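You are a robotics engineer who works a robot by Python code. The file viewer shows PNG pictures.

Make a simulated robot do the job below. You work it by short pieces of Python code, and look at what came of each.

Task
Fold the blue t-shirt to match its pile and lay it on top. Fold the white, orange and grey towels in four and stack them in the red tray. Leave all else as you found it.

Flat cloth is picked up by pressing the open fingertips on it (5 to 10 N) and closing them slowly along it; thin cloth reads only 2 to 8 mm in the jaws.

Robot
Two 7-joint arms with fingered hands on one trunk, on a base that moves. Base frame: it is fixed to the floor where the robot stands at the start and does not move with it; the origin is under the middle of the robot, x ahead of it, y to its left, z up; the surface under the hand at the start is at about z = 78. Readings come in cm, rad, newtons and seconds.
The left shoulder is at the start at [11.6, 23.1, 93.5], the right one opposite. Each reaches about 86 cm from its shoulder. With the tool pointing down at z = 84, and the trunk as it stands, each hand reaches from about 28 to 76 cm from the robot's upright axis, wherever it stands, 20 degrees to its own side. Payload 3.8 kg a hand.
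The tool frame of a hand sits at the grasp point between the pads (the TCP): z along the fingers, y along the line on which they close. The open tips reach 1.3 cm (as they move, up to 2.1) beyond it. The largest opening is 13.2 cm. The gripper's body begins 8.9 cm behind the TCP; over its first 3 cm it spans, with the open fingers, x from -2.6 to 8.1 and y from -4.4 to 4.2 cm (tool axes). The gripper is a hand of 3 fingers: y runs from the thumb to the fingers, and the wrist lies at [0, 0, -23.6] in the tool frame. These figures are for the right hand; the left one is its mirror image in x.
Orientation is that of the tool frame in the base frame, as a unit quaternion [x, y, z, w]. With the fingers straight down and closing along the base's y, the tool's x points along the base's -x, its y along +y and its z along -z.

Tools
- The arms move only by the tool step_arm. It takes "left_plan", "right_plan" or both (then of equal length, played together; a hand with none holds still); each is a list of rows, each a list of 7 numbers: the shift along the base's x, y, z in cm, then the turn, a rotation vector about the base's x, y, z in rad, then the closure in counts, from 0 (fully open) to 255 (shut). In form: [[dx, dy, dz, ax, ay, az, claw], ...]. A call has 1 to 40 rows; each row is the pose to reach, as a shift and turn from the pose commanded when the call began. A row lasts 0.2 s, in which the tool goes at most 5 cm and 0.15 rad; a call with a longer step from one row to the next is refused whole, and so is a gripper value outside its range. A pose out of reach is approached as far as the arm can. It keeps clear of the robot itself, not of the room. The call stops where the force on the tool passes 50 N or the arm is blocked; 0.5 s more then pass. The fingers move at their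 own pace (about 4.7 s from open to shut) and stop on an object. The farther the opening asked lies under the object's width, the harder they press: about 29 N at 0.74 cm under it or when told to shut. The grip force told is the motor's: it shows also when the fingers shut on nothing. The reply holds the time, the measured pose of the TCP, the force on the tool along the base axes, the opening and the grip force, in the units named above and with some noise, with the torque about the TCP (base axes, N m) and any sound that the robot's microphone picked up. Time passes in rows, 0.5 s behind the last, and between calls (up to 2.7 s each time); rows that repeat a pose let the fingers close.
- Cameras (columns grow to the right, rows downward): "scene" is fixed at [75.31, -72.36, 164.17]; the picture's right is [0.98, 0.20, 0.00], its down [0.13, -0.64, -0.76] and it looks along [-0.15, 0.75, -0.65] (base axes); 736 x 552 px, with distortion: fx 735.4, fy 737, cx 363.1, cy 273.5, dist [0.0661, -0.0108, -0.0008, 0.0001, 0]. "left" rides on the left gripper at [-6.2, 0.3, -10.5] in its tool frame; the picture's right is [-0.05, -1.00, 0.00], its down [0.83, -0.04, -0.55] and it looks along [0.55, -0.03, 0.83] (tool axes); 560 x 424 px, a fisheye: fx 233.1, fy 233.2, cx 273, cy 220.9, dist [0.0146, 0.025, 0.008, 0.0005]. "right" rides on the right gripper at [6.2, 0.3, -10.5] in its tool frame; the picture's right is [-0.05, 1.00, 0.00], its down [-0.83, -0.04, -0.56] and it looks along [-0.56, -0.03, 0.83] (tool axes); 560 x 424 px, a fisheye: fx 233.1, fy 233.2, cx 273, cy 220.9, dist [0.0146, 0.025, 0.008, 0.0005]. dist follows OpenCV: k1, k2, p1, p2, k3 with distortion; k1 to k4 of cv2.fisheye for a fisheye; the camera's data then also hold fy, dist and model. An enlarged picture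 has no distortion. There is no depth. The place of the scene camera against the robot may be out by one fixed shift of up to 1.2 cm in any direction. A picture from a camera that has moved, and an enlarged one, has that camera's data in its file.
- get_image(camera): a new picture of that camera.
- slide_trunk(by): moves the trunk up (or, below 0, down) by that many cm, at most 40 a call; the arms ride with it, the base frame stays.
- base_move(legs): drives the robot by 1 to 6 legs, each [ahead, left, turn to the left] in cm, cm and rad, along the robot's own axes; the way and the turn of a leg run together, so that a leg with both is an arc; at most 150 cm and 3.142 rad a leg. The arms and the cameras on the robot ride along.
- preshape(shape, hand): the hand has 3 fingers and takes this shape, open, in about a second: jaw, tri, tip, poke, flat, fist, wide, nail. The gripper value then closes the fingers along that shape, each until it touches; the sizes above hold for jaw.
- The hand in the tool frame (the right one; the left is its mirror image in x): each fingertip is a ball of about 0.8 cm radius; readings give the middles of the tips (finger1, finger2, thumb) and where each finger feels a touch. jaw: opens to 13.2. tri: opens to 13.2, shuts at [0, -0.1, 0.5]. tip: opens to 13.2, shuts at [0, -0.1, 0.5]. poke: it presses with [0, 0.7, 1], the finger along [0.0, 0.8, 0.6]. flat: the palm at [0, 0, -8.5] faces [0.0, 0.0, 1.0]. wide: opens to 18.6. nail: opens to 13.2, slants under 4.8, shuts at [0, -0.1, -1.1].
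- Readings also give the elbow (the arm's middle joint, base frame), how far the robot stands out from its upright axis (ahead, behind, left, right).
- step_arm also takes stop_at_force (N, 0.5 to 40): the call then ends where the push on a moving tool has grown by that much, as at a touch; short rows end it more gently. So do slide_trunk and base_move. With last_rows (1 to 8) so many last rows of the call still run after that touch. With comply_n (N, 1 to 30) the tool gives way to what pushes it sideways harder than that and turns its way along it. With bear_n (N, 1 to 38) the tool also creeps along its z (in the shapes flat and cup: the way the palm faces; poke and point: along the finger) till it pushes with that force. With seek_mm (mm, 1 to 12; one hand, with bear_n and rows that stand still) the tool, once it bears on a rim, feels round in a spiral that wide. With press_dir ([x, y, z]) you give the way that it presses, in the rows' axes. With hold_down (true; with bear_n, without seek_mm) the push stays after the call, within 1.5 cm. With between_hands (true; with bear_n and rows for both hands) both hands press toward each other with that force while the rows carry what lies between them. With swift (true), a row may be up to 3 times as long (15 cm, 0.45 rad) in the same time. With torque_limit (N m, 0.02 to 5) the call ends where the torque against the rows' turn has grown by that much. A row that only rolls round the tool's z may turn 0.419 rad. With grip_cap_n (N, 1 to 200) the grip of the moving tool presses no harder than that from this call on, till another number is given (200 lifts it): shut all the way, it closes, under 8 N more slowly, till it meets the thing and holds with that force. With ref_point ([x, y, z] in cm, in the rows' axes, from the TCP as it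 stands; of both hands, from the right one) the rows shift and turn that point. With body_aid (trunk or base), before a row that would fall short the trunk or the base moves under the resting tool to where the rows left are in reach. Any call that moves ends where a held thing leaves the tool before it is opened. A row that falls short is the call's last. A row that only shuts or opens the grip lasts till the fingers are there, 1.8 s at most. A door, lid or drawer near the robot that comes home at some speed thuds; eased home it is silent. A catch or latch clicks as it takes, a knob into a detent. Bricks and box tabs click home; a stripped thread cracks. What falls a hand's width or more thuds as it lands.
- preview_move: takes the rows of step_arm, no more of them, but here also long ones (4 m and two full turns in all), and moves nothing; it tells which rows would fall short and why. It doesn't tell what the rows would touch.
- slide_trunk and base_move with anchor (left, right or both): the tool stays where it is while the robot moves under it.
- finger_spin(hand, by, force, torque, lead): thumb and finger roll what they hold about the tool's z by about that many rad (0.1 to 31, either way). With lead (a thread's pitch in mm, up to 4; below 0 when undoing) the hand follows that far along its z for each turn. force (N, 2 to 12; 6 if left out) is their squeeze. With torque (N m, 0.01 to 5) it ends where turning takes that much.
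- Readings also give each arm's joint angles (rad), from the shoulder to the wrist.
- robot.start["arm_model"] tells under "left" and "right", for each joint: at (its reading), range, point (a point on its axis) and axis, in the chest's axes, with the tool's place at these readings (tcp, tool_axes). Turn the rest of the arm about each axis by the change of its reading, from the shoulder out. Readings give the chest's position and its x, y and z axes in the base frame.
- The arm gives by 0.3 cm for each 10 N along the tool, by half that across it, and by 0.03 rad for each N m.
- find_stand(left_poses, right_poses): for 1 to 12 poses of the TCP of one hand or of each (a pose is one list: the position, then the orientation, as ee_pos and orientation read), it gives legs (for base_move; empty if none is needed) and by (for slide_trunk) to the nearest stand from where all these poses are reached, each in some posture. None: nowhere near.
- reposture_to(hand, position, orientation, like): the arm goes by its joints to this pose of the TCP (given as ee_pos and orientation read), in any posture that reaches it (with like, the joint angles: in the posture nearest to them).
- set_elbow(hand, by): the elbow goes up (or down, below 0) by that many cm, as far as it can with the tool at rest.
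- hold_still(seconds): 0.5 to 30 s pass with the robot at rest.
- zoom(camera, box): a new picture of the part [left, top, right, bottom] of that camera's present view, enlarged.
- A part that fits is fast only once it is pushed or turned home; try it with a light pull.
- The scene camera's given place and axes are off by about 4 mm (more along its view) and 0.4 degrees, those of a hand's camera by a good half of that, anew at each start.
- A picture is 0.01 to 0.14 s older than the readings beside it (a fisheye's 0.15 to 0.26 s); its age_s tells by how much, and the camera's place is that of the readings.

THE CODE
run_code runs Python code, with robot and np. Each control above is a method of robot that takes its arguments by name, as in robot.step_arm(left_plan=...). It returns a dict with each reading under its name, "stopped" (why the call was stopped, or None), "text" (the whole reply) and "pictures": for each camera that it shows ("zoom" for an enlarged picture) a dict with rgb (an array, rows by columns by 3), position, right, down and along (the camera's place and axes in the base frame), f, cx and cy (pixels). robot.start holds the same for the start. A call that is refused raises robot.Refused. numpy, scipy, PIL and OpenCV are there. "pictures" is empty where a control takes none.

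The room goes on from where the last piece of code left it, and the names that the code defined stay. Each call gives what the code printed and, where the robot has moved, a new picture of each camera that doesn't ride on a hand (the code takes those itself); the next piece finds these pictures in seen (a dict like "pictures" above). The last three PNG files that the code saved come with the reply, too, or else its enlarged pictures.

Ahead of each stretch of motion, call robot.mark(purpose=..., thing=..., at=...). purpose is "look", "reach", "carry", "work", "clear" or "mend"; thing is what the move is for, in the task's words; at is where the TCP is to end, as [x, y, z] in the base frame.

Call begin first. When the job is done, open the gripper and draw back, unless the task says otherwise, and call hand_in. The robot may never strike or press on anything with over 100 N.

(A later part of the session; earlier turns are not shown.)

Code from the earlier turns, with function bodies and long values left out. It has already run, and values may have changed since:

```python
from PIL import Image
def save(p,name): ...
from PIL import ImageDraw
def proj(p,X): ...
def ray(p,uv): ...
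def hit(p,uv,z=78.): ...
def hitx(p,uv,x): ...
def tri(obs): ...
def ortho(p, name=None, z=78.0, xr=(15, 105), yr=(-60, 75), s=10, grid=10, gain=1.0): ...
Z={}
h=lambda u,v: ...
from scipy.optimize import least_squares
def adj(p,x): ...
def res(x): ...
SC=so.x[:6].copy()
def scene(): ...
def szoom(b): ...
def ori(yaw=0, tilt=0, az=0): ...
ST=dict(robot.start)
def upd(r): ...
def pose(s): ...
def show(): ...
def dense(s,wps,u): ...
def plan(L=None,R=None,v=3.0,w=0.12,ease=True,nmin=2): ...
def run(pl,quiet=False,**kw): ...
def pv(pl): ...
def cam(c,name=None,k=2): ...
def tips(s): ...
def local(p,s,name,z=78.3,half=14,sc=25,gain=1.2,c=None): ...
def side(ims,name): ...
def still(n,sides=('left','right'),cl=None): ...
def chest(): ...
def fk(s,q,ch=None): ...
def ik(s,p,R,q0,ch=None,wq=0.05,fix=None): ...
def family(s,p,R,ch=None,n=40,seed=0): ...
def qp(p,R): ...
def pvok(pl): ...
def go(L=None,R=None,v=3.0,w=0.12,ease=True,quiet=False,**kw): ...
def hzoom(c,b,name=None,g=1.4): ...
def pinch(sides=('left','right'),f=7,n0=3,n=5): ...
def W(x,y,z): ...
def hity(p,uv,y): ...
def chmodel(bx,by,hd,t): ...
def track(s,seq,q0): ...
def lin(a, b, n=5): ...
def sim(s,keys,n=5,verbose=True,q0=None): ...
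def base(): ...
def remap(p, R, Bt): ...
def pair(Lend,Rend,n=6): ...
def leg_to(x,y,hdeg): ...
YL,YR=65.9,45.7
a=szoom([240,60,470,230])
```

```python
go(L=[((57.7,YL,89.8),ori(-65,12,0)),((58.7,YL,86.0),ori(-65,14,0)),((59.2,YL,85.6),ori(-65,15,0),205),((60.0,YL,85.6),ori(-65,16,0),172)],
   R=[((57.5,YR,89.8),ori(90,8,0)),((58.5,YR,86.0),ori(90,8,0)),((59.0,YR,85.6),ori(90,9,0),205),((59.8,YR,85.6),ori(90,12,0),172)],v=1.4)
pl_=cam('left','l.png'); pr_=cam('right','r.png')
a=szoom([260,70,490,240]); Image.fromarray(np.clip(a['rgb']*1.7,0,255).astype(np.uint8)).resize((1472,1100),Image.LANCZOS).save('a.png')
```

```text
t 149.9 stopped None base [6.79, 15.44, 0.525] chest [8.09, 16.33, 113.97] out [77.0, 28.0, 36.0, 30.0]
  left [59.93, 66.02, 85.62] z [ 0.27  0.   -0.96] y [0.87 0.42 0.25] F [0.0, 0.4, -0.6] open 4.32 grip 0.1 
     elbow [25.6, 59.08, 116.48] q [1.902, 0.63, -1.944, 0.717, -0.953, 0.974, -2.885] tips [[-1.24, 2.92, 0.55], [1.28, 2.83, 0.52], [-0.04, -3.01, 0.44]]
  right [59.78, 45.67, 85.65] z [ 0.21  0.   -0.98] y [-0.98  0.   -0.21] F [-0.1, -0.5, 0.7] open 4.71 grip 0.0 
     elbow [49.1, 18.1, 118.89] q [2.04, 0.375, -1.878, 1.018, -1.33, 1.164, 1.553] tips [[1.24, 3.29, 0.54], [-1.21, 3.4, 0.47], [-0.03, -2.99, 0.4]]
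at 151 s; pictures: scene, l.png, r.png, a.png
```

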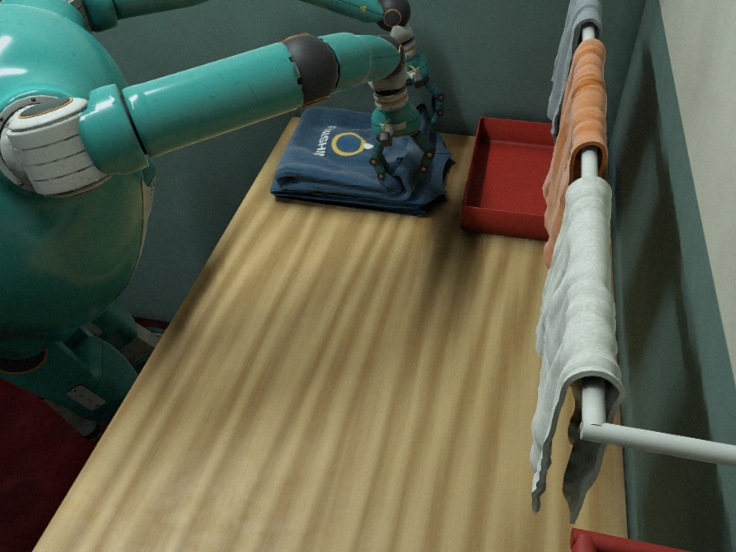

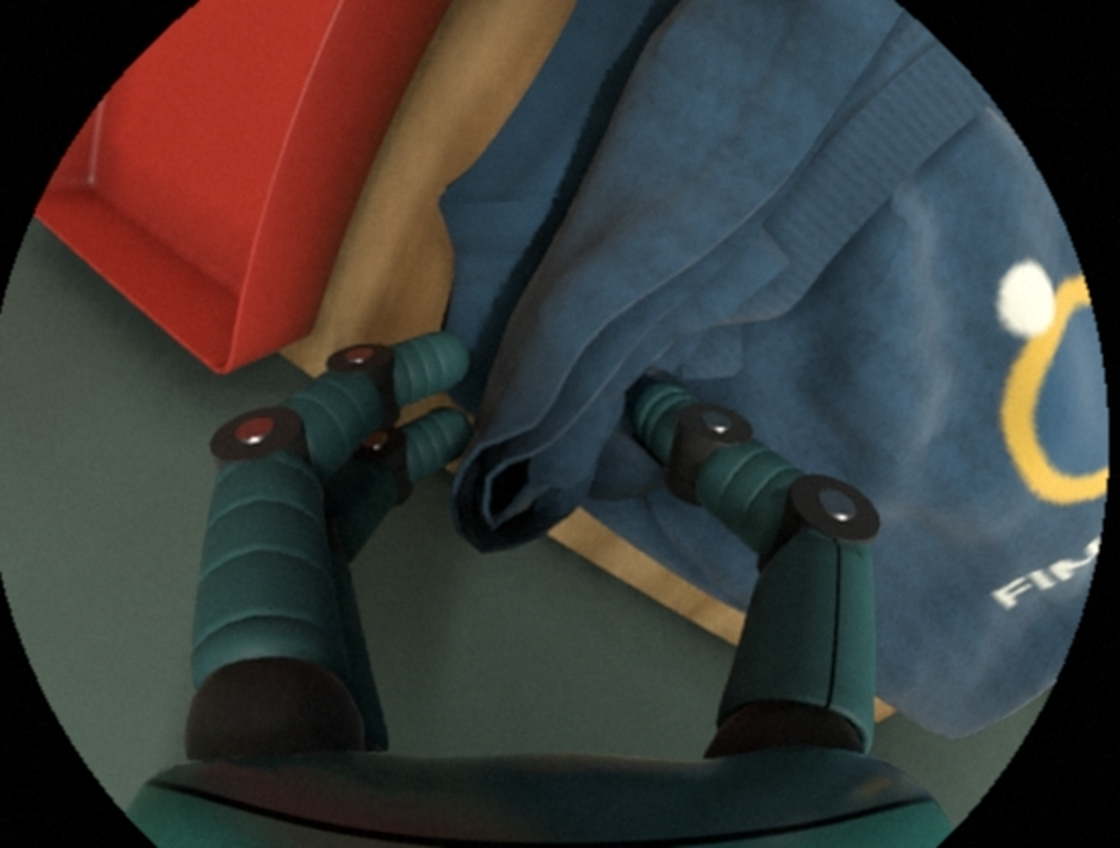

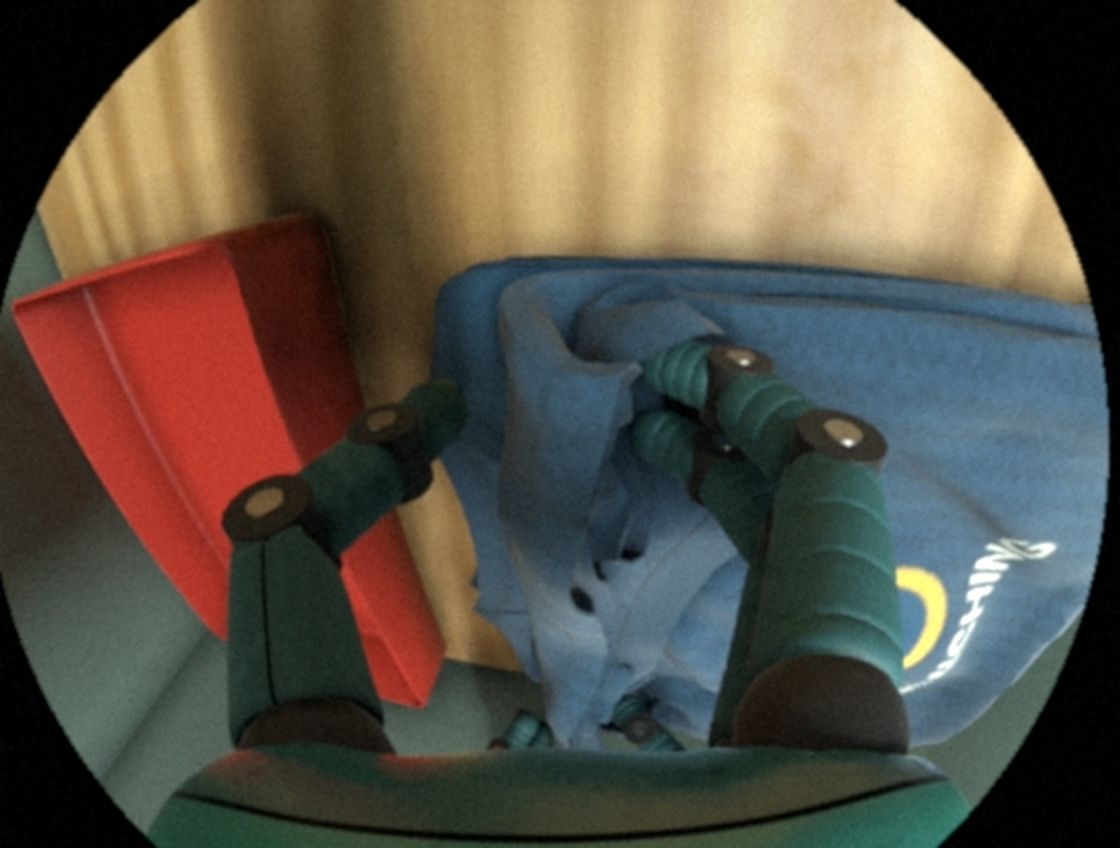

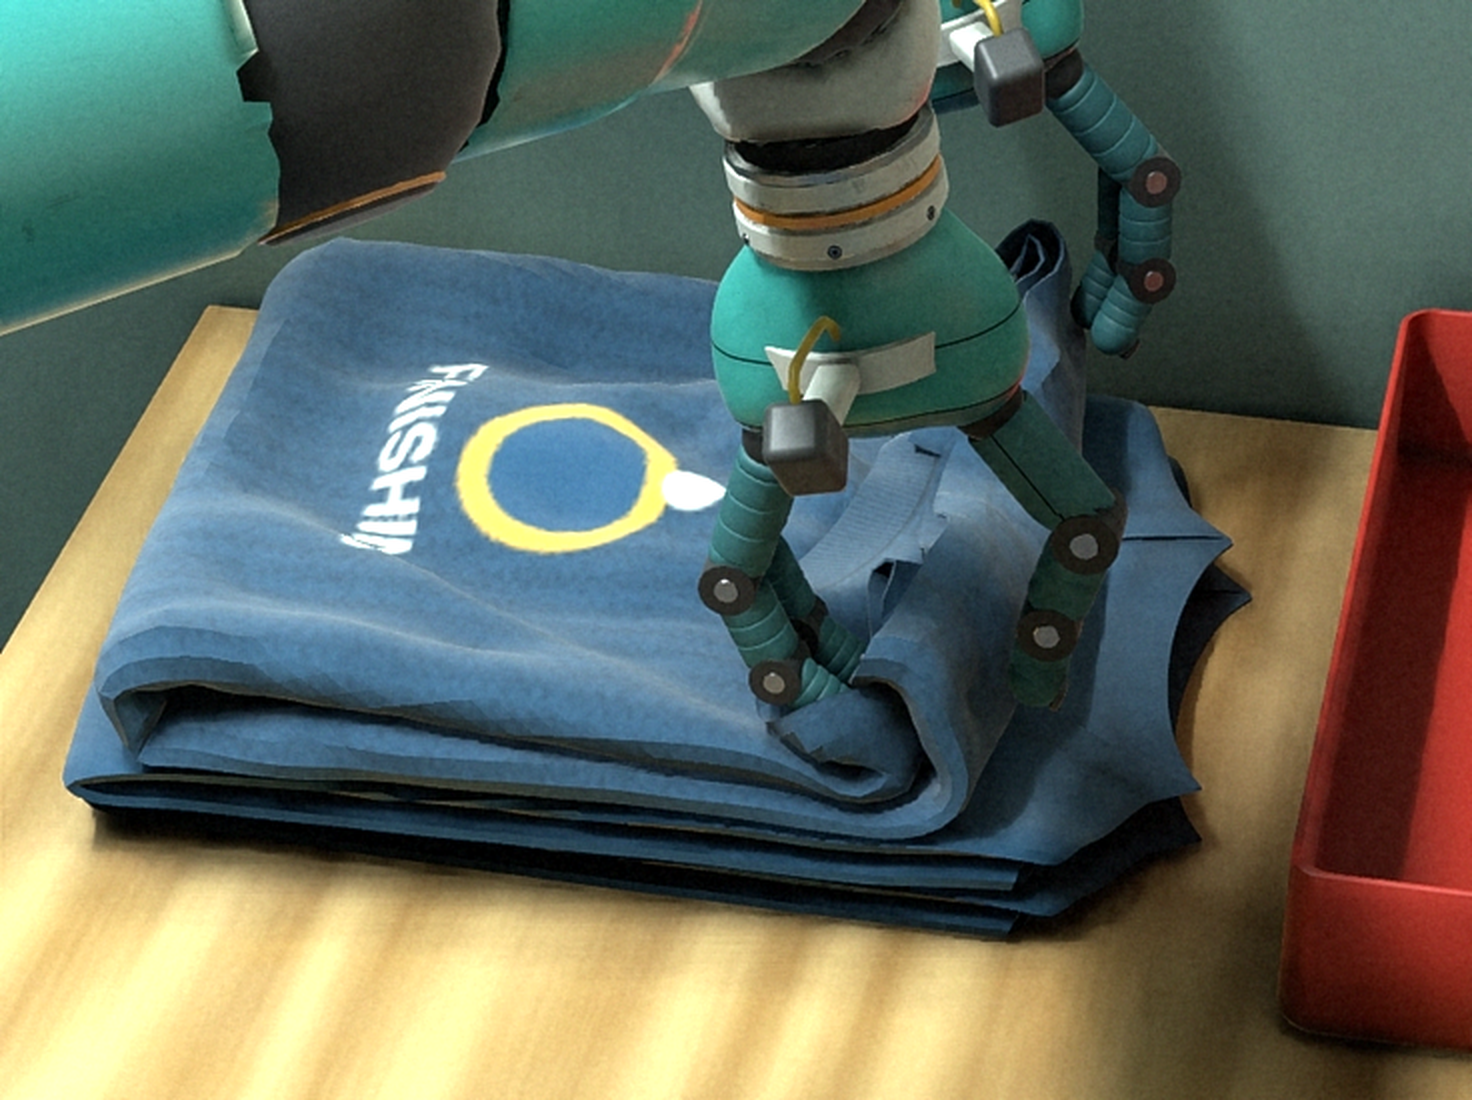

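```python
robot.mark(purpose='work',thing='blue t-shirt on its pile, smooth shoulders flat',at=[66,66,90])
go(L=[((63.5,66.5,85.8),ori(-64,24,0)),((68.3,66.7,86.3),ori(-60,36,0)),((68.3,65.5,91),ori(-58,36,0))],
   R=[((63.5,45.7,85.8),ori(90,18,0)),((68.5,45.7,86.1),ori(90,26,0)),((68.5,45.7,91),ori(90,26,0))],v=[1.2,1.2,2],w=0.08)
pl_=cam('left','l.png'); pr_=cam('right','r.png')
a=szoom([260,70,490,240]); Image.fromarray(np.clip(a['rgb']*1.7,0,255).astype(np.uint8)).resize((1472,1100),Image.LANCZOS).save('a.png')
```

```text
t 153.8 stopped None base [6.79, 15.44, 0.525] chest [8.06, 16.28, 114.07] out [83.0, 28.0, 36.0, 30.0]
  left [68.37, 65.49, 91.01] z [ 0.59 -0.   -0.81] y [0.68 0.53 0.5 ] F [0.1, -0.1, -1.2] open 4.34 grip 0.1 
     elbow [25.79, 58.78, 115.79] q [1.866, 0.618, -1.752, 0.667, -1.038, 0.714, -2.791] tips [[-1.24, 2.92, 0.55], [1.28, 2.83, 0.52], [0.04, -3.13, 0.43]]
  right [68.52, 45.64, 90.97] z [ 0.44  0.   -0.9 ] y [-0.9   0.   -0.44] F [-0.4, -0.5, -0.1] open 4.21 grip 0.1 
     elbow [48.51, 18.6, 120.39] q [2.091, 0.363, -1.948, 0.878, -1.452, 1.157, 1.497] tips [[1.25, 2.95, 0.53], [-1.21, 2.92, 0.54], [-0.03, -2.99, 0.4]]
at 154 s; pictures: scene, l.png, r.png, a.png
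```

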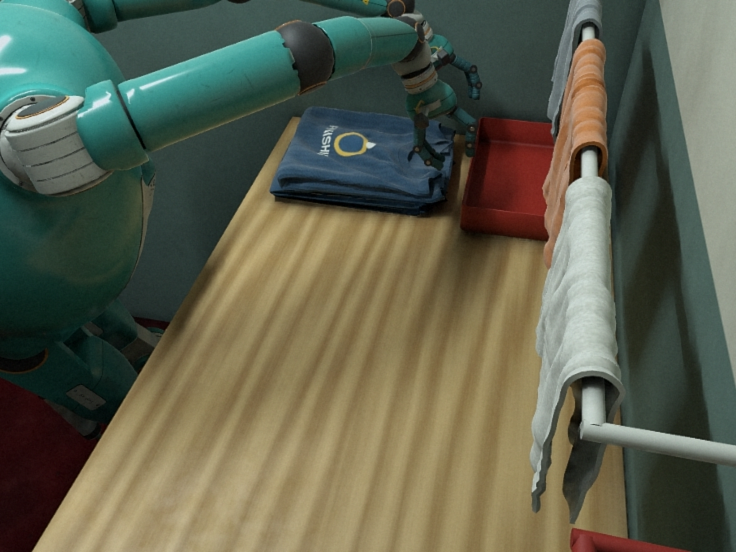

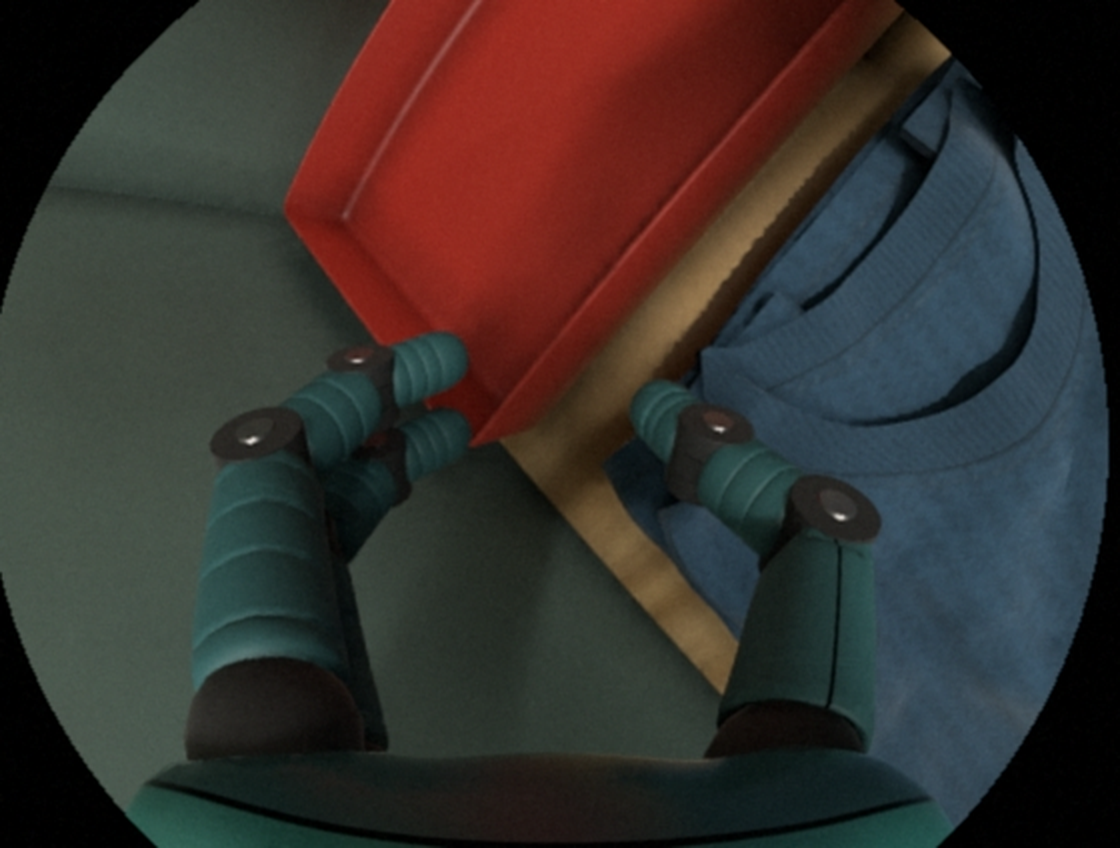

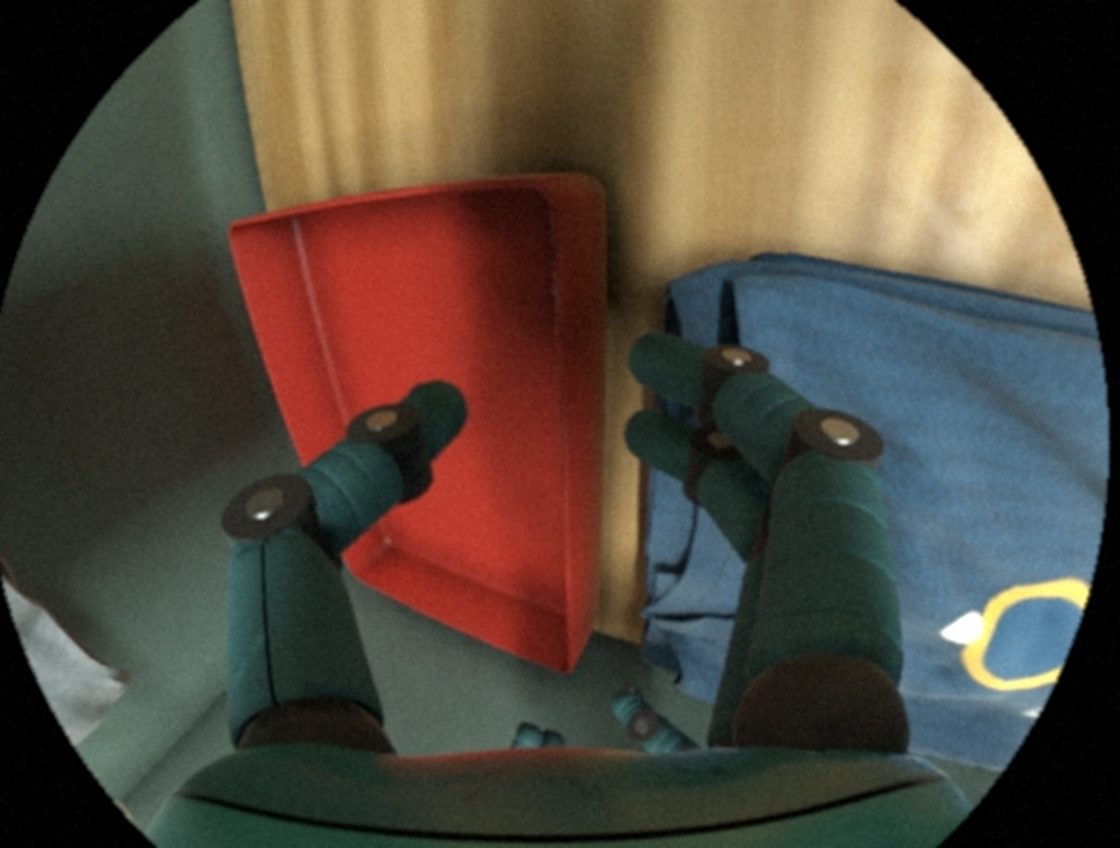

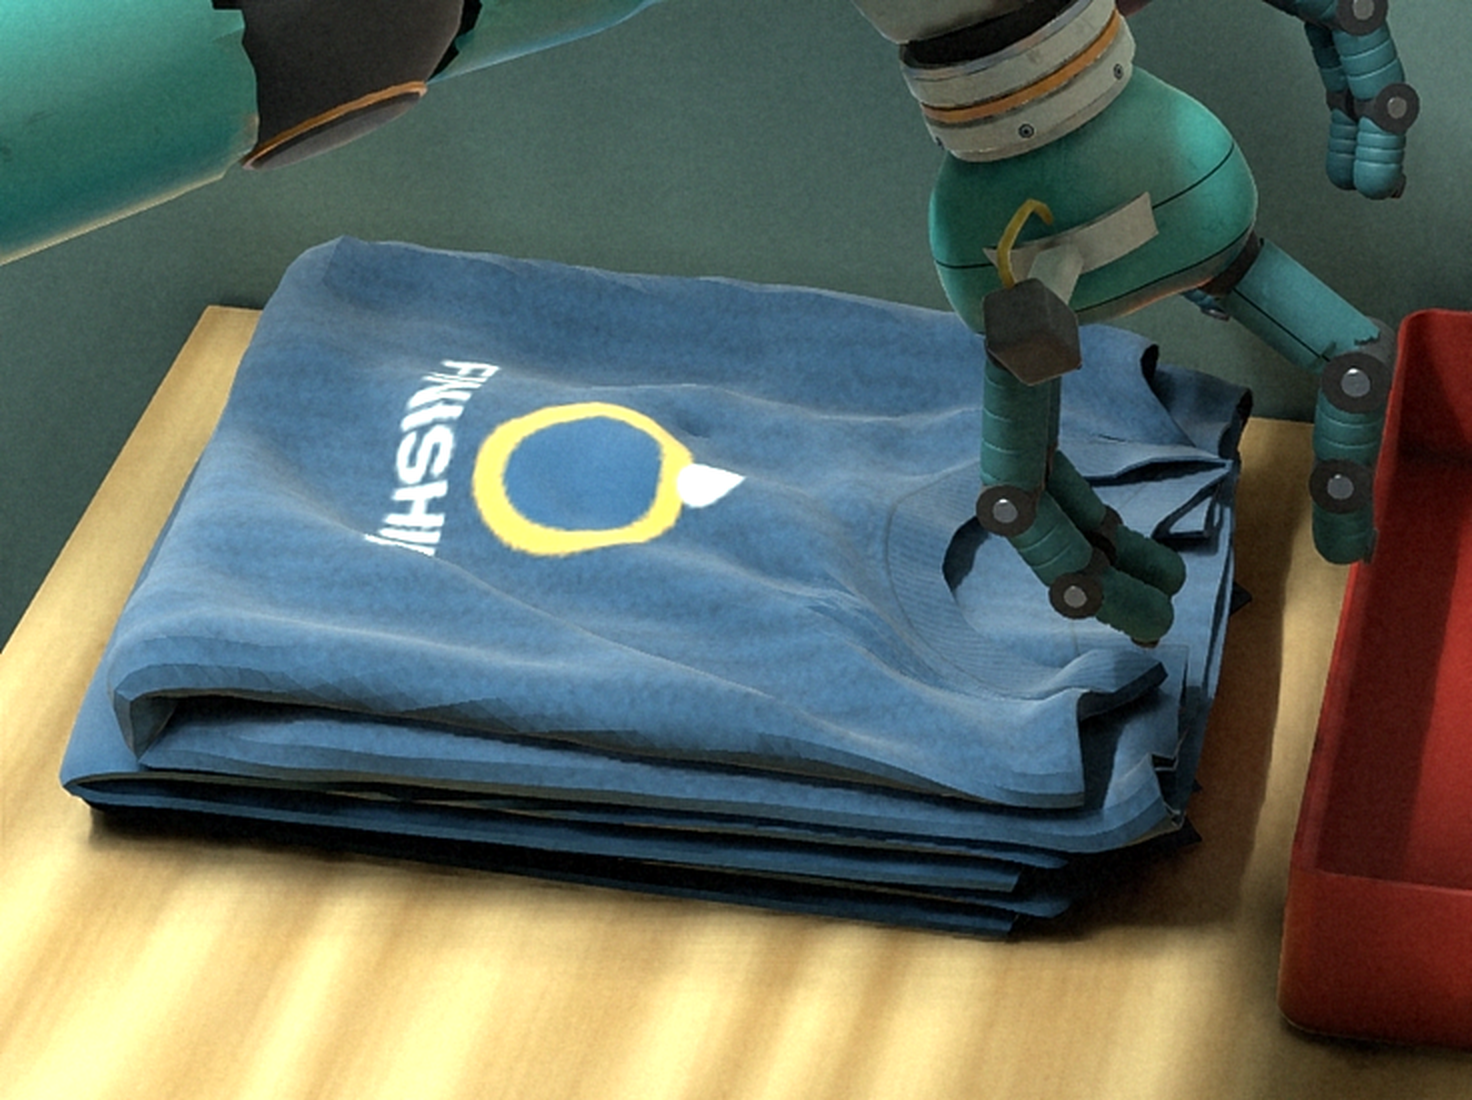

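```python
ps=cam('scene'); pz=adj(Z['tow'],SC)
print('near-left',tri([(pl_,h(474,445)),(pr_,h(570,671)),(pz,h(522,428))]))
print('far-left',tri([(pl_,h(287,211)),(pr_,h(355,580))]))
print('near-right',tri([(pz,h(457,748)),(pr_,h(550,190))]))
for z in (83.5,84,84.5): print(z,'far-right',hit(pr_,h(231,228),z),'far-left',hit(pl_,h(287,211),z),'nr',hit(pr_,h(550,190),z))
print('floor',[hit(pr_,h(*uv),78.4) for uv in [(297,222),(386,542)]],hit(pl_,h(345,217),78.4))
Bt=(13,-19,0)
Le=remap((69,-7.5,127),ori(90,38,0),Bt); Re=remap((69,-30.5,127),ori(90,38,0),Bt); print(Le[0],Re[0])
pL,RL=pose('left'); pR,RR=pose('right')
pl=plan(L=[((61,60,101),ori(5,28,15),150),(*Le,150)],R=[((62,40,101),ori(100,28,15),150),(*Re,150)],v=4,w=0.135); pv(pl)
Bn=(*base()[0],np.degrees(base()[1]),22)
sim('left',[(pL,RL,Bn),((61,60,101),ori(5,28,15),Bn),(*Le,Bn)]); sim('right',[(pR,RR,Bn),((62,40,101),ori(100,28,15),Bn),(*Re,Bn)])
```

```text
near-left (array([72.03, 72.49, 84.48]), [np.float64(0.35260608030713847), np.float64(0.6537625091553505), np.float64(0.3712240787640865)])
far-left (array([92.76, 71.2 , 85.6 ]), [np.float64(0.16240540748476562), np.float64(0.162405407484765)])
near-right (array([71.53, 40.35, 84.1 ]), [np.float64(0.10232483502005234), np.float64(0.10232483502002611)])
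83.5 far-right [96.07 40.08 83.5 ] far-left [96.77 72.72 83.5 ] nr [71.72 40.35 83.5 ]
84 far-right [95.1  40.06 84.  ] far-left [95.9  72.38 84.  ] nr [71.47 40.32 84.  ]
84.5 far-right [94.13 40.04 84.5 ] far-left [95.02 72.03 84.5 ] nr [71.23 40.29 84.5 ]
floor [array([95.25, 40.96, 78.4 ]), array([95.78, 73.93, 78.4 ])] [96.47 72.15 78.4 ]
[ 49.48  53.46 127.  ] [ 61.01  33.56 127.  ]
25 rows: every row is in reach
left fingertips at the last pose, as now bent (base frame): [[47.2, 53.5, 124.8], [48.4, 51.4, 124.8], [51.8, 54.8, 128.5]]
right fingertips at the last pose, as now bent (base frame): [[59.8, 31.5, 124.8], [58.8, 33.7, 124.7], [63.3, 34.9, 128.5]]
  left [ 61  60 101] (np.float64(6.79), np.float64(15.44), np.float64(30.080284244368222), 22) q [ 2.36  0.77 -2.19  1.27 -1.05  0.75 -1.23] err 0.0 elbow [ 21.8   57.95 130.97] ymax 60
  left [ 49.48  53.46 127.  ] (np.float64(6.79), np.float64(15.44), np.float64(30.080284244368222), 22) q [ 2.97  0.98 -2.16  1.6  -1.12  1.13  0.98] err 0.0 elbow [  8.12  54.17 143.82] ymax 57
  right [ 62  40 101] (np.float64(6.79), np.float64(15.44), np.float64(30.080284244368222), 22) q [ 2.37  0.73 -1.93  1.58 -1.52  1.13  1.66] err 0.0 elbow [ 50.2    8.87 131.61] ymax 16
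  right [ 61.01  33.56 127.  ] (np.float64(6.79), np.float64(15.44), np.float64(30.080284244368222), 22) q [ 2.71  1.06 -1.76  1.6  -1.35  1.36  1.06] err 0.0 elbow [ 46.07  -2.96 139.71] ymax 6
at 154 s; pictures: scene
```

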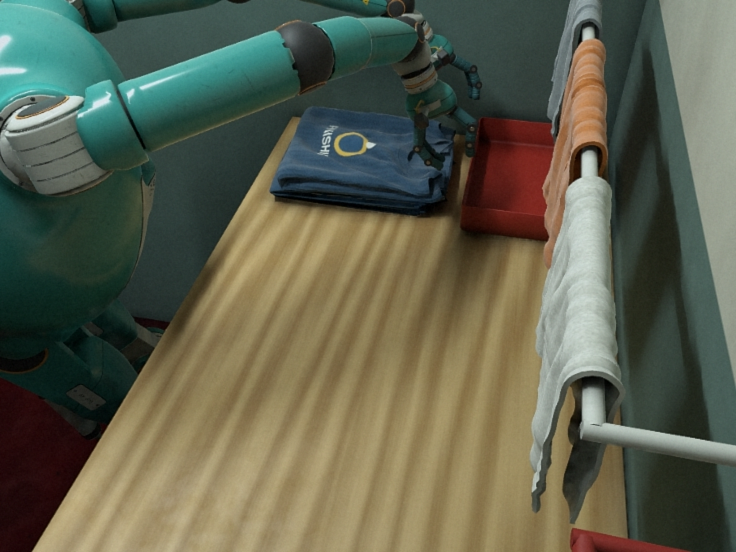

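```python
robot.mark(purpose='reach',thing='white towel on the rail',at=[69,-7.5,127])
run(pl)
r=upd(robot.base_move(legs=[leg_to(12,-19,0)])); show()
pl_=cam('left','l.png'); pr_=cam('right','r.png')
```

```text
t 159.2 stopped None base [6.79, 15.44, 0.525] chest [8.15, 16.35, 113.91] out [60.0, 28.0, 43.0, 43.0]
  left [49.48, 53.44, 126.92] z [ 0.53  0.31 -0.79] y [-0.68 -0.39 -0.62] F [0.0, -0.1, -0.8] open 5.43 grip 0.0 
     elbow [10.72, 59.1, 138.91] q [2.677, 1.061, -1.7, 1.593, -1.384, 1.393, 1.063] tips [[-1.28, 3.47, 0.5], [1.18, 3.54, 0.46], [-0.03, -3.64, 0.39]]
  right [61.04, 33.57, 127.0] z [ 0.53  0.3  -0.79] y [-0.69 -0.39 -0.61] F [-0.2, -0.5, 0.1] open 5.38 grip 0.1 
     elbow [45.9, -2.8, 139.51] q [2.71, 1.054, -1.752, 1.581, -1.353, 1.368, 1.052] tips [[1.21, 3.45, 0.54], [-1.21, 3.52, 0.65], [0.03, -3.63, 0.36]]
t 167.0 stopped stopped in leg 1: the robot was blocked (the scanner: something stands in the base's way); the commanded pose is now the measured one base [12.13, -15.59, 0.06] chest [14.04, -15.27, 113.9] out [60.0, 28.0, 43.0, 43.0]
  left [67.52, -0.31, 126.93] z [ 0.61  0.04 -0.79] y [-0.79 -0.05 -0.62] F [0.0, -0.2, -0.4] open 5.43 grip 0.1 
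     elbow [35.3, 21.92, 138.99] q [2.679, 1.061, -1.702, 1.593, -1.384, 1.393, 1.063] tips [[-1.28, 3.47, 0.5], [1.18, 3.54, 0.46], [-0.03, -3.64, 0.39]]
  right [69.09, -23.22, 127.0] z [ 0.61  0.04 -0.79] y [-0.79 -0.05 -0.61] F [-0.4, -0.6, 0.1] open 5.38 grip 0.0 
     elbow [39.41, -49.1, 139.5] q [2.71, 1.052, -1.752, 1.581, -1.353, 1.368, 1.052] tips [[1.21, 3.45, 0.54], [-1.21, 3.52, 0.65], [0.03, -3.63, 0.36]]
at 167 s; pictures: scene, l.png, r.png
```

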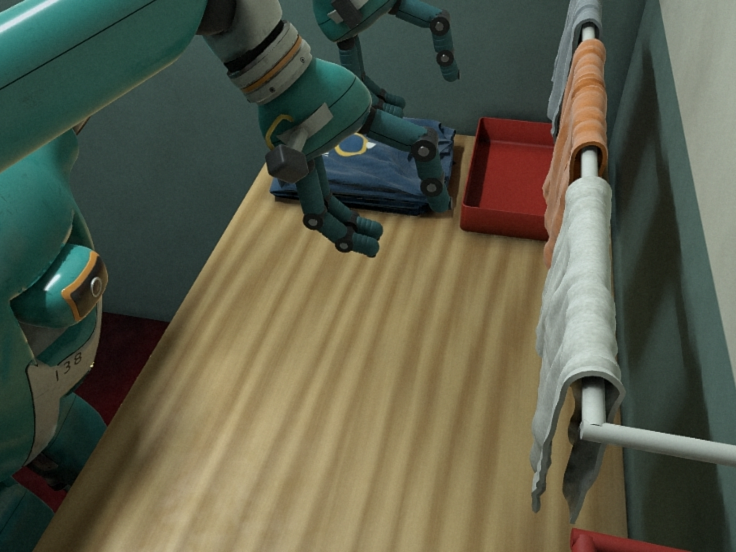

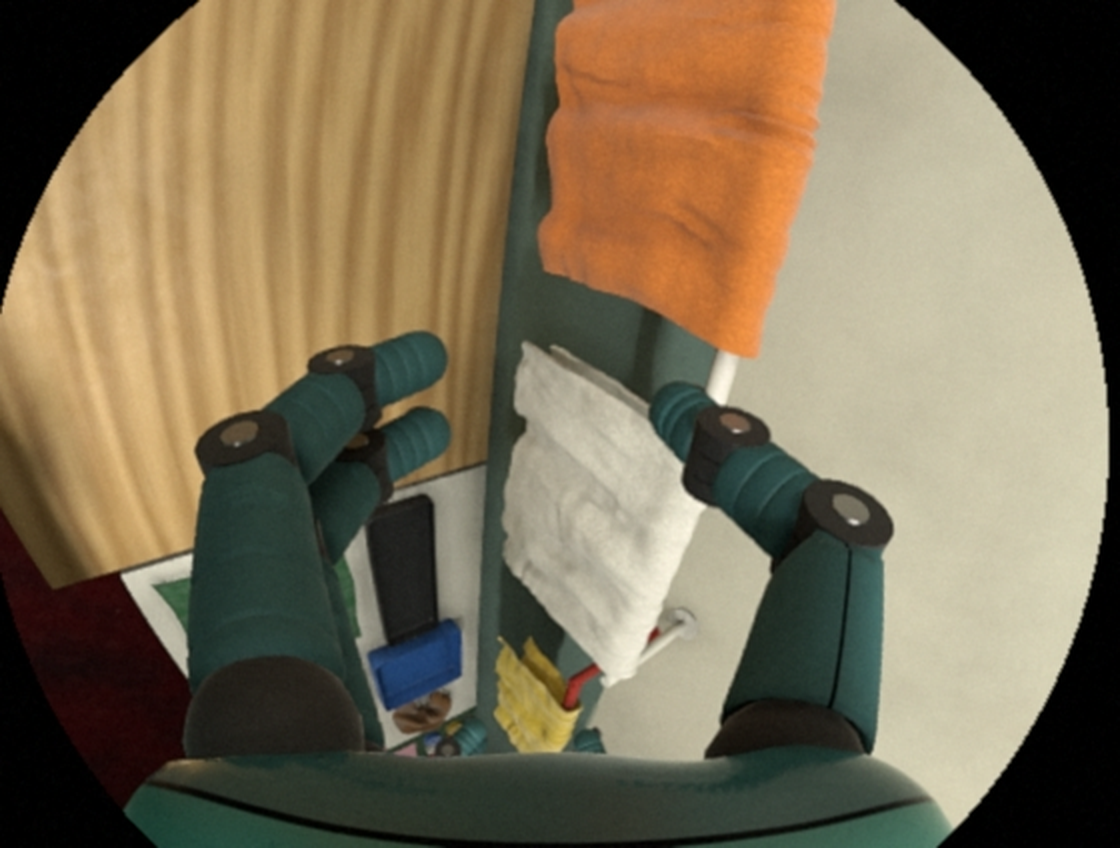

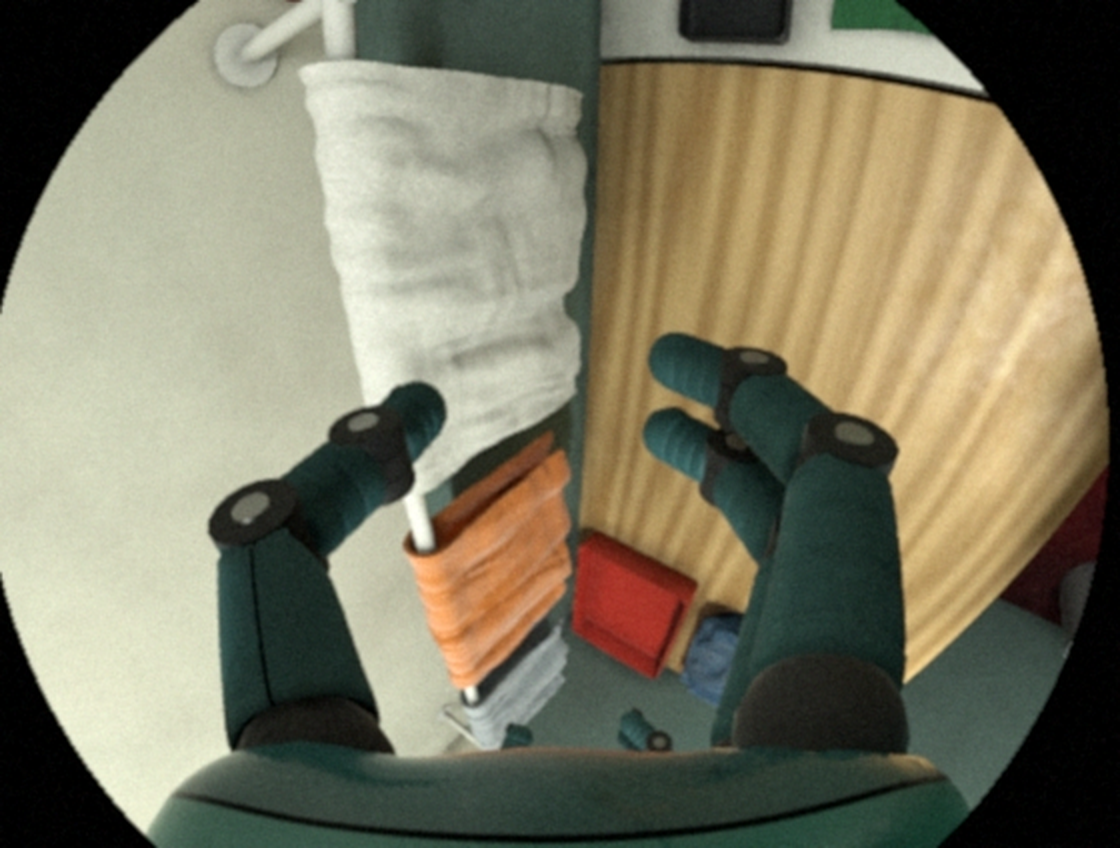

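```python
ps=cam('scene')
def boost(p,g=1.0,k=1): 
    im=Image.fromarray(np.clip(p['rgb'].astype(float)*g,0,255).astype(np.uint8)); return im.resize((int(im.width*k),int(im.height*k)),Image.LANCZOS)
zl=hzoom('left',[235,150,385,360]); zr=hzoom('right',[140,0,310,140]); zr2=hzoom('right',[180,190,310,380])
zs=szoom([510,350,650,540]); zs2=szoom([530,120,640,270])
side([boost(zl,1,1.3),boost(zr2,1,1.3)],'a.png'); side([boost(zr,1,1.3),boost(zs,1.3,1)],'b.png'); boost(zs2,1.3,1.5).save('c.png')
print(zl['rgb'].shape,zr['rgb'].shape,zr2['rgb'].shape,zs['rgb'].shape)
```

```text
(560, 560, 3) (560, 560, 3) (560, 560, 3) (550, 736, 3)
at 167 s; pictures: a.png, b.png, c.png
```

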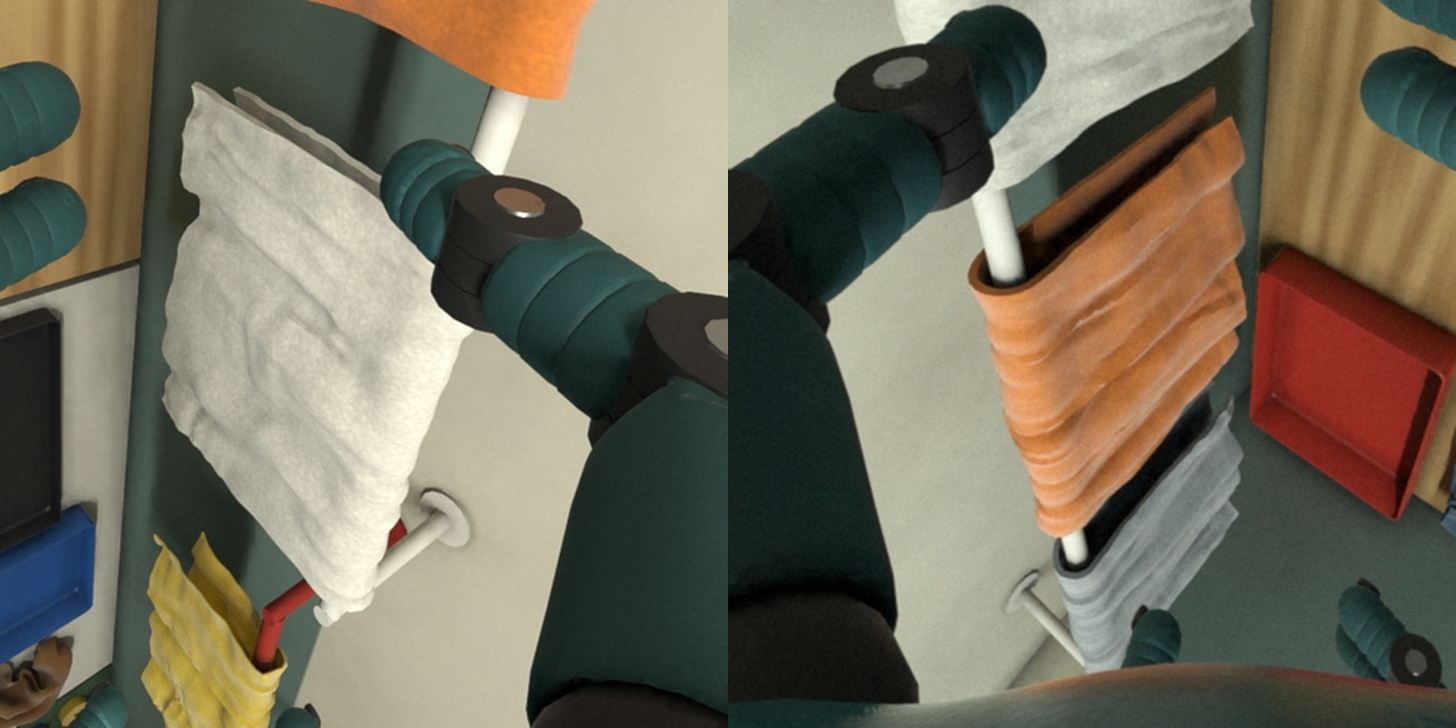

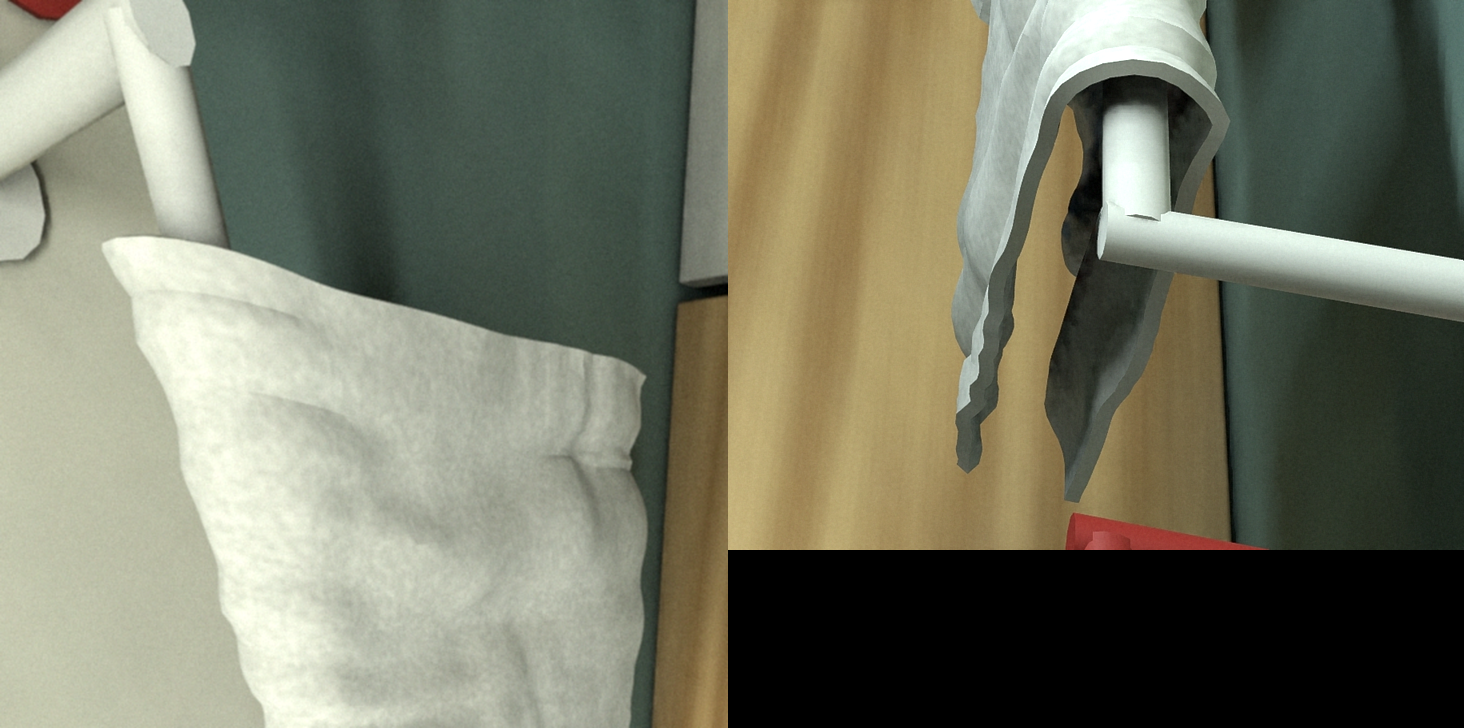

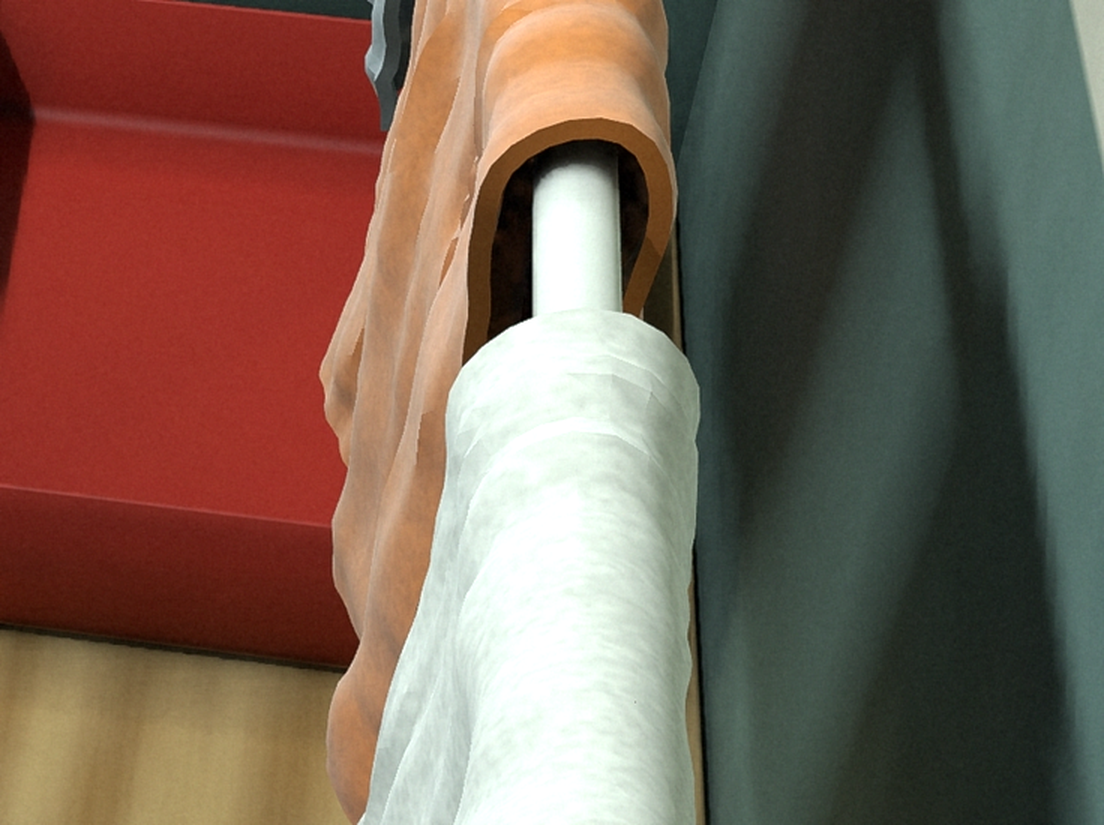

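```python
k=lambda u,v,s=1.3,du=0:((u-du)/s,v/s)
robs=[(zl,k(502,125)),(zr2,k(1002,240,1.3,728)),(zr2,k(1074,548,1.3,728)),(zr,k(178,170)),(zs,k(1136,160,1,728)),(zs2,k(577,250,1.5)),(adj(Z['tow'],SC),h(916,120))]
def rres(x):
    a=np.array([x[0],0,x[1]]); d=np.array([x[2],1,0]); d=d/np.linalg.norm(d); o=[]
    for p,uv in robs:
        n=np.cross(ray(p,uv),d); n/=np.linalg.norm(n); o.append((a-p['position'])@n)
    return o
so=least_squares(rres,[85,123,0.02]); print('rail',so.x.round(3).tolist(),so.fun); RX,RZ,RS=so.x
railx=lambda y:RX+RS*y
d=np.linalg.norm(np.array([railx(-35),-35,RZ])-zs['position']); print('rail dia',66/zs['f']*((np.array([railx(-35),-35,RZ])-zs['position'])@zs['along']),'tube',172/66)
def hitr(p,uv,off=0):
    w=ray(p,uv); c=p['position']; t=(RX+off+RS*c[1]-c[0])/(w[0]-RS*w[1]); return c+t*w
print('white front right',tri([(zr,k(645,375)),(zs,k(968,470,1,728)),(zl,k(165,405))]))
print('white front left',tri([(zl,k(193,83)),(zr2,k(1253,25,1.3,728))]))
print('white back left',[hitr(zl,k(234,92),o) for o in (0.5,1.5,2.5)])
print('white back right',[hitr(zs,k(1072,500,1,728),o) for o in (0,0.5,1,1.5)])
print('white top right',hitr(zr,k(103,241)),hit(zs,k(1135,60,1,728),RZ+1.9),'top left',hit(zs2,k(580,312,1.5),RZ+1.9))
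print('orange top right',hitr(zr2,k(970,275,1.3,728)),hitr(zl,k(565,98)),hit(zs2,k(580,120,1.5),RZ+1.9))
print('orange front right',tri([(zr2,k(1230,118,1.3,728)),(pl_,h(545,270))]),'back',[hitr(zr2,k(1215,90,1.3,728),o) for o in (0.5,1.5,2.5)])
print('orange top left',hitr(zr2,k(1040,530,1.3,728)),'grey top right',hitr(zr2,k(1053,555,1.3,728)),'grey front right',hitr(zr2,k(1232,398,1.3,728),-1.5),'back',hitr(zr2,k(1212,385,1.3,728),1.5))
print('bracket',hitr(zr,k(160,25),-0.8))
```

```text
rail [85.672, 121.863, 0.017] [-0.52  0.27  0.52 -0.22  0.17 -0.02 -0.22]
rail dia 1.655036277910595 tube 2.606060606060606
white front right (array([ 83.4 , -34.12, 104.26]), [np.float64(0.21690497441130452), np.float64(0.11889566316394687), np.float64(0.1775408500785328)])
white front left (array([ 83.84,  -8.32, 103.82]), [np.float64(0.26095699669690714), np.float64(0.2609569966969134)])
white back left [array([ 86.03,  -8.62, 105.47]), array([ 87.02,  -9.16, 104.32]), array([ 88.01,  -9.7 , 103.18])]
white back right [array([ 85.  , -39.95, 112.46]), array([ 85.53, -38.14, 109.66]), array([ 86.06, -36.34, 106.85]), array([ 86.59, -34.53, 104.05])]
white top right [ 85.08 -34.68 124.4 ] [ 84.54 -34.69 123.76] top left [ 85.15  -9.02 123.76]
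orange top right [ 85.61  -3.43 123.56] [ 85.64  -2.18 124.42] [ 85.36  -2.31 123.76]
orange front right (array([ 84.72,  -1.63, 104.68]), [np.float64(0.2392851983903937), np.float64(0.23928519839039383)]) back [array([ 86.12,  -2.85, 104.01]), array([ 87.14,  -1.67, 102.65]), array([ 88.16,  -0.49, 101.28])]
orange top left [ 86.05  22.35 123.48] grey top right [ 86.13  27.05 123.02] grey front right [ 84.7   31.15 103.12] back [ 87.73  33.15 102.12]
bracket [ 84.23 -38.12 122.22]
at 167 s; pictures: none, as the robot has not moved
```

```python
for uv in [(103,290),(97,350),(70,410),(35,455),(10,475)]: print(uv,hity(ps,uv,-15))
for B in [(16.5,-10,-8,22),(17.5,-9,-9,22)]:
  for t in (28,33,38):
    o=[]
    for s,y in(('left',-11.9),('right',-31.3)):
        zt=np.array([np.sin(np.radians(t)),0,-np.cos(np.radians(t))])
        p=np.array([railx(y),y,RZ])-zt*1.0
        for d in (0,7):
            q,e,pts=ik(s,p-zt*d,ori(90,t,0),np.array(ST[s+'_joint angles']),chmodel(*B)); o.append((s,d,round(e,1),round(q[3],2)))
    print(B,t,o)
```

```text
(103, 290) [ 32.43 -15.   104.87]
(97, 350) [ 28.94 -15.    93.88]
(70, 410) [ 21.46 -15.    80.06]
(35, 455) [ 12.17 -15.    67.02]
(10, 475) [  5.71 -15.    59.98]
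(16.5, -10, -8, 22) 28 [('left', 0, np.float64(0.0), np.float64(0.69)), ('left', 7, np.float64(0.0), np.float64(0.61)), ('right', 0, np.float64(0.0), np.float64(0.62)), ('right', 7, np.float64(0.0), np.float64(0.58))]
(16.5, -10, -8, 22) 33 [('left', 0, np.float64(0.0), np.float64(0.9)), ('left', 7, np.float64(0.0), np.float64(0.9)), ('right', 0, np.float64(0.0), np.float64(0.87)), ('right', 7, np.float64(0.0), np.float64(0.91))]
(16.5, -10, -8, 22) 38 [('left', 0, np.float64(0.0), np.float64(1.06)), ('left', 7, np.float64(0.0), np.float64(1.1)), ('right', 0, np.float64(0.0), np.float64(1.05)), ('right', 7, np.float64(0.0), np.float64(1.13))]
(17.5, -9, -9, 22) 28 [('left', 0, np.float64(0.0), np.float64(0.78)), ('left', 7, np.float64(0.0), np.float64(0.7)), ('right', 0, np.float64(0.0), np.float64(0.7)), ('right', 7, np.float64(0.0), np.float64(0.66))]
(17.5, -9, -9, 22) 33 [('left', 0, np.float64(0.0), np.float64(0.96)), ('left', 7, np.float64(0.0), np.float64(0.96)), ('right', 0, np.float64(0.0), np.float64(0.92)), ('right', 7, np.float64(0.0), np.float64(0.95))]
(17.5, -9, -9, 22) 38 [('left', 0, np.float64(0.0), np.float64(1.11)), ('left', 7, np.float64(0.0), np.float64(1.15)), ('right', 0, np.float64(0.0), np.float64(1.1)), ('right', 7, np.float64(0.0), np.float64(1.16))]
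at 167 s; pictures: none, as the robot has not moved
```

```python
def zdir(t): return np.array([np.sin(np.radians(t)),0,-np.cos(np.radians(t))])
def railpt(y,back,t): return np.array([railx(y),y,RZ])-zdir(t)*back
robot.mark(purpose='reach',thing='white towel, its fold on the rail',at=[*map(float,railpt(-11.9,1,33))])
r=upd(robot.base_move(legs=[leg_to(15,-10,-8)])); show()
TT=33
go(L=[(railpt(-11.9,6,TT),ori(90,TT,0),120)],R=[(railpt(-31.3,6,TT),ori(90,TT,0),120)],v=2.5)
pl_=cam('left'); pr_=cam('right')
def overlay(p,name,k=2):
    I=boost(p,1,k); D=ImageDraw.Draw(I)
    ys=np.arange(-38,70,1.); uv=proj(p,np.stack([railx(ys),ys,np.full(len(ys),RZ)],1))*k+0.5*(k-1)
    for u,v in uv:
        if u>-1000: D.ellipse([u-1.5,v-1.5,u+1.5,v+1.5],fill='blue')
    I.save(name)
overlay(pl_,'l.png'); overlay(pr_,'r.png')
```

```text
t 168.6 stopped None base [14.82, -9.63, -0.136] chest [16.86, -10.08, 113.91] out [61.0, 28.0, 43.0, 43.0]
  left [72.28, -6.07, 126.9] z [ 0.61 -0.08 -0.79] y [-0.78  0.11 -0.62] F [0.1, -0.1, -0.6] open 5.43 grip 0.1 
     elbow [44.99, 22.1, 138.88] q [2.679, 1.061, -1.702, 1.593, -1.384, 1.393, 1.063] tips [[-1.28, 3.47, 0.5], [1.18, 3.54, 0.46], [-0.03, -3.64, 0.39]]
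  right [69.23, -28.85, 126.98] z [ 0.61 -0.09 -0.79] y [-0.78  0.11 -0.61] F [-0.4, -0.4, 0.4] open 5.38 grip 0.0 
     elbow [35.01, -48.31, 139.5] q [2.71, 1.052, -1.752, 1.581, -1.353, 1.368, 1.052] tips [[1.21, 3.45, 0.54], [-1.21, 3.52, 0.65], [0.03, -3.63, 0.36]]
t 170.5 stopped None base [14.82, -9.61, -0.136] chest [16.85, -10.11, 113.91] out [74.0, 28.0, 30.0, 35.0]
  left [82.11, -12.02, 126.83] z [ 0.55 -0.   -0.84] y [-0.84  0.   -0.55] F [0.0, -0.2, -0.3] open 6.85 grip 0.1 
     elbow [49.4, 7.71, 135.89] q [2.534, 0.604, -1.698, 0.784, -1.344, 1.487, 0.815] tips [[-1.23, 4.24, 0.49], [1.19, 4.21, 0.51], [0.03, -4.4, 0.42]]
  right [81.79, -31.37, 126.87] z [ 0.54  0.   -0.84] y [-0.84  0.   -0.54] F [-0.6, -0.5, 0.1] open 6.93 grip 0.1 
     elbow [43.1, -41.01, 134.99] q [2.478, 0.749, -1.669, 0.785, -1.26, 1.4, 0.429] tips [[1.24, 4.32, 0.46], [-1.26, 4.33, 0.59], [-0.01, -4.45, 0.39]]
at 170 s; pictures: scene, l.png, r.png
```

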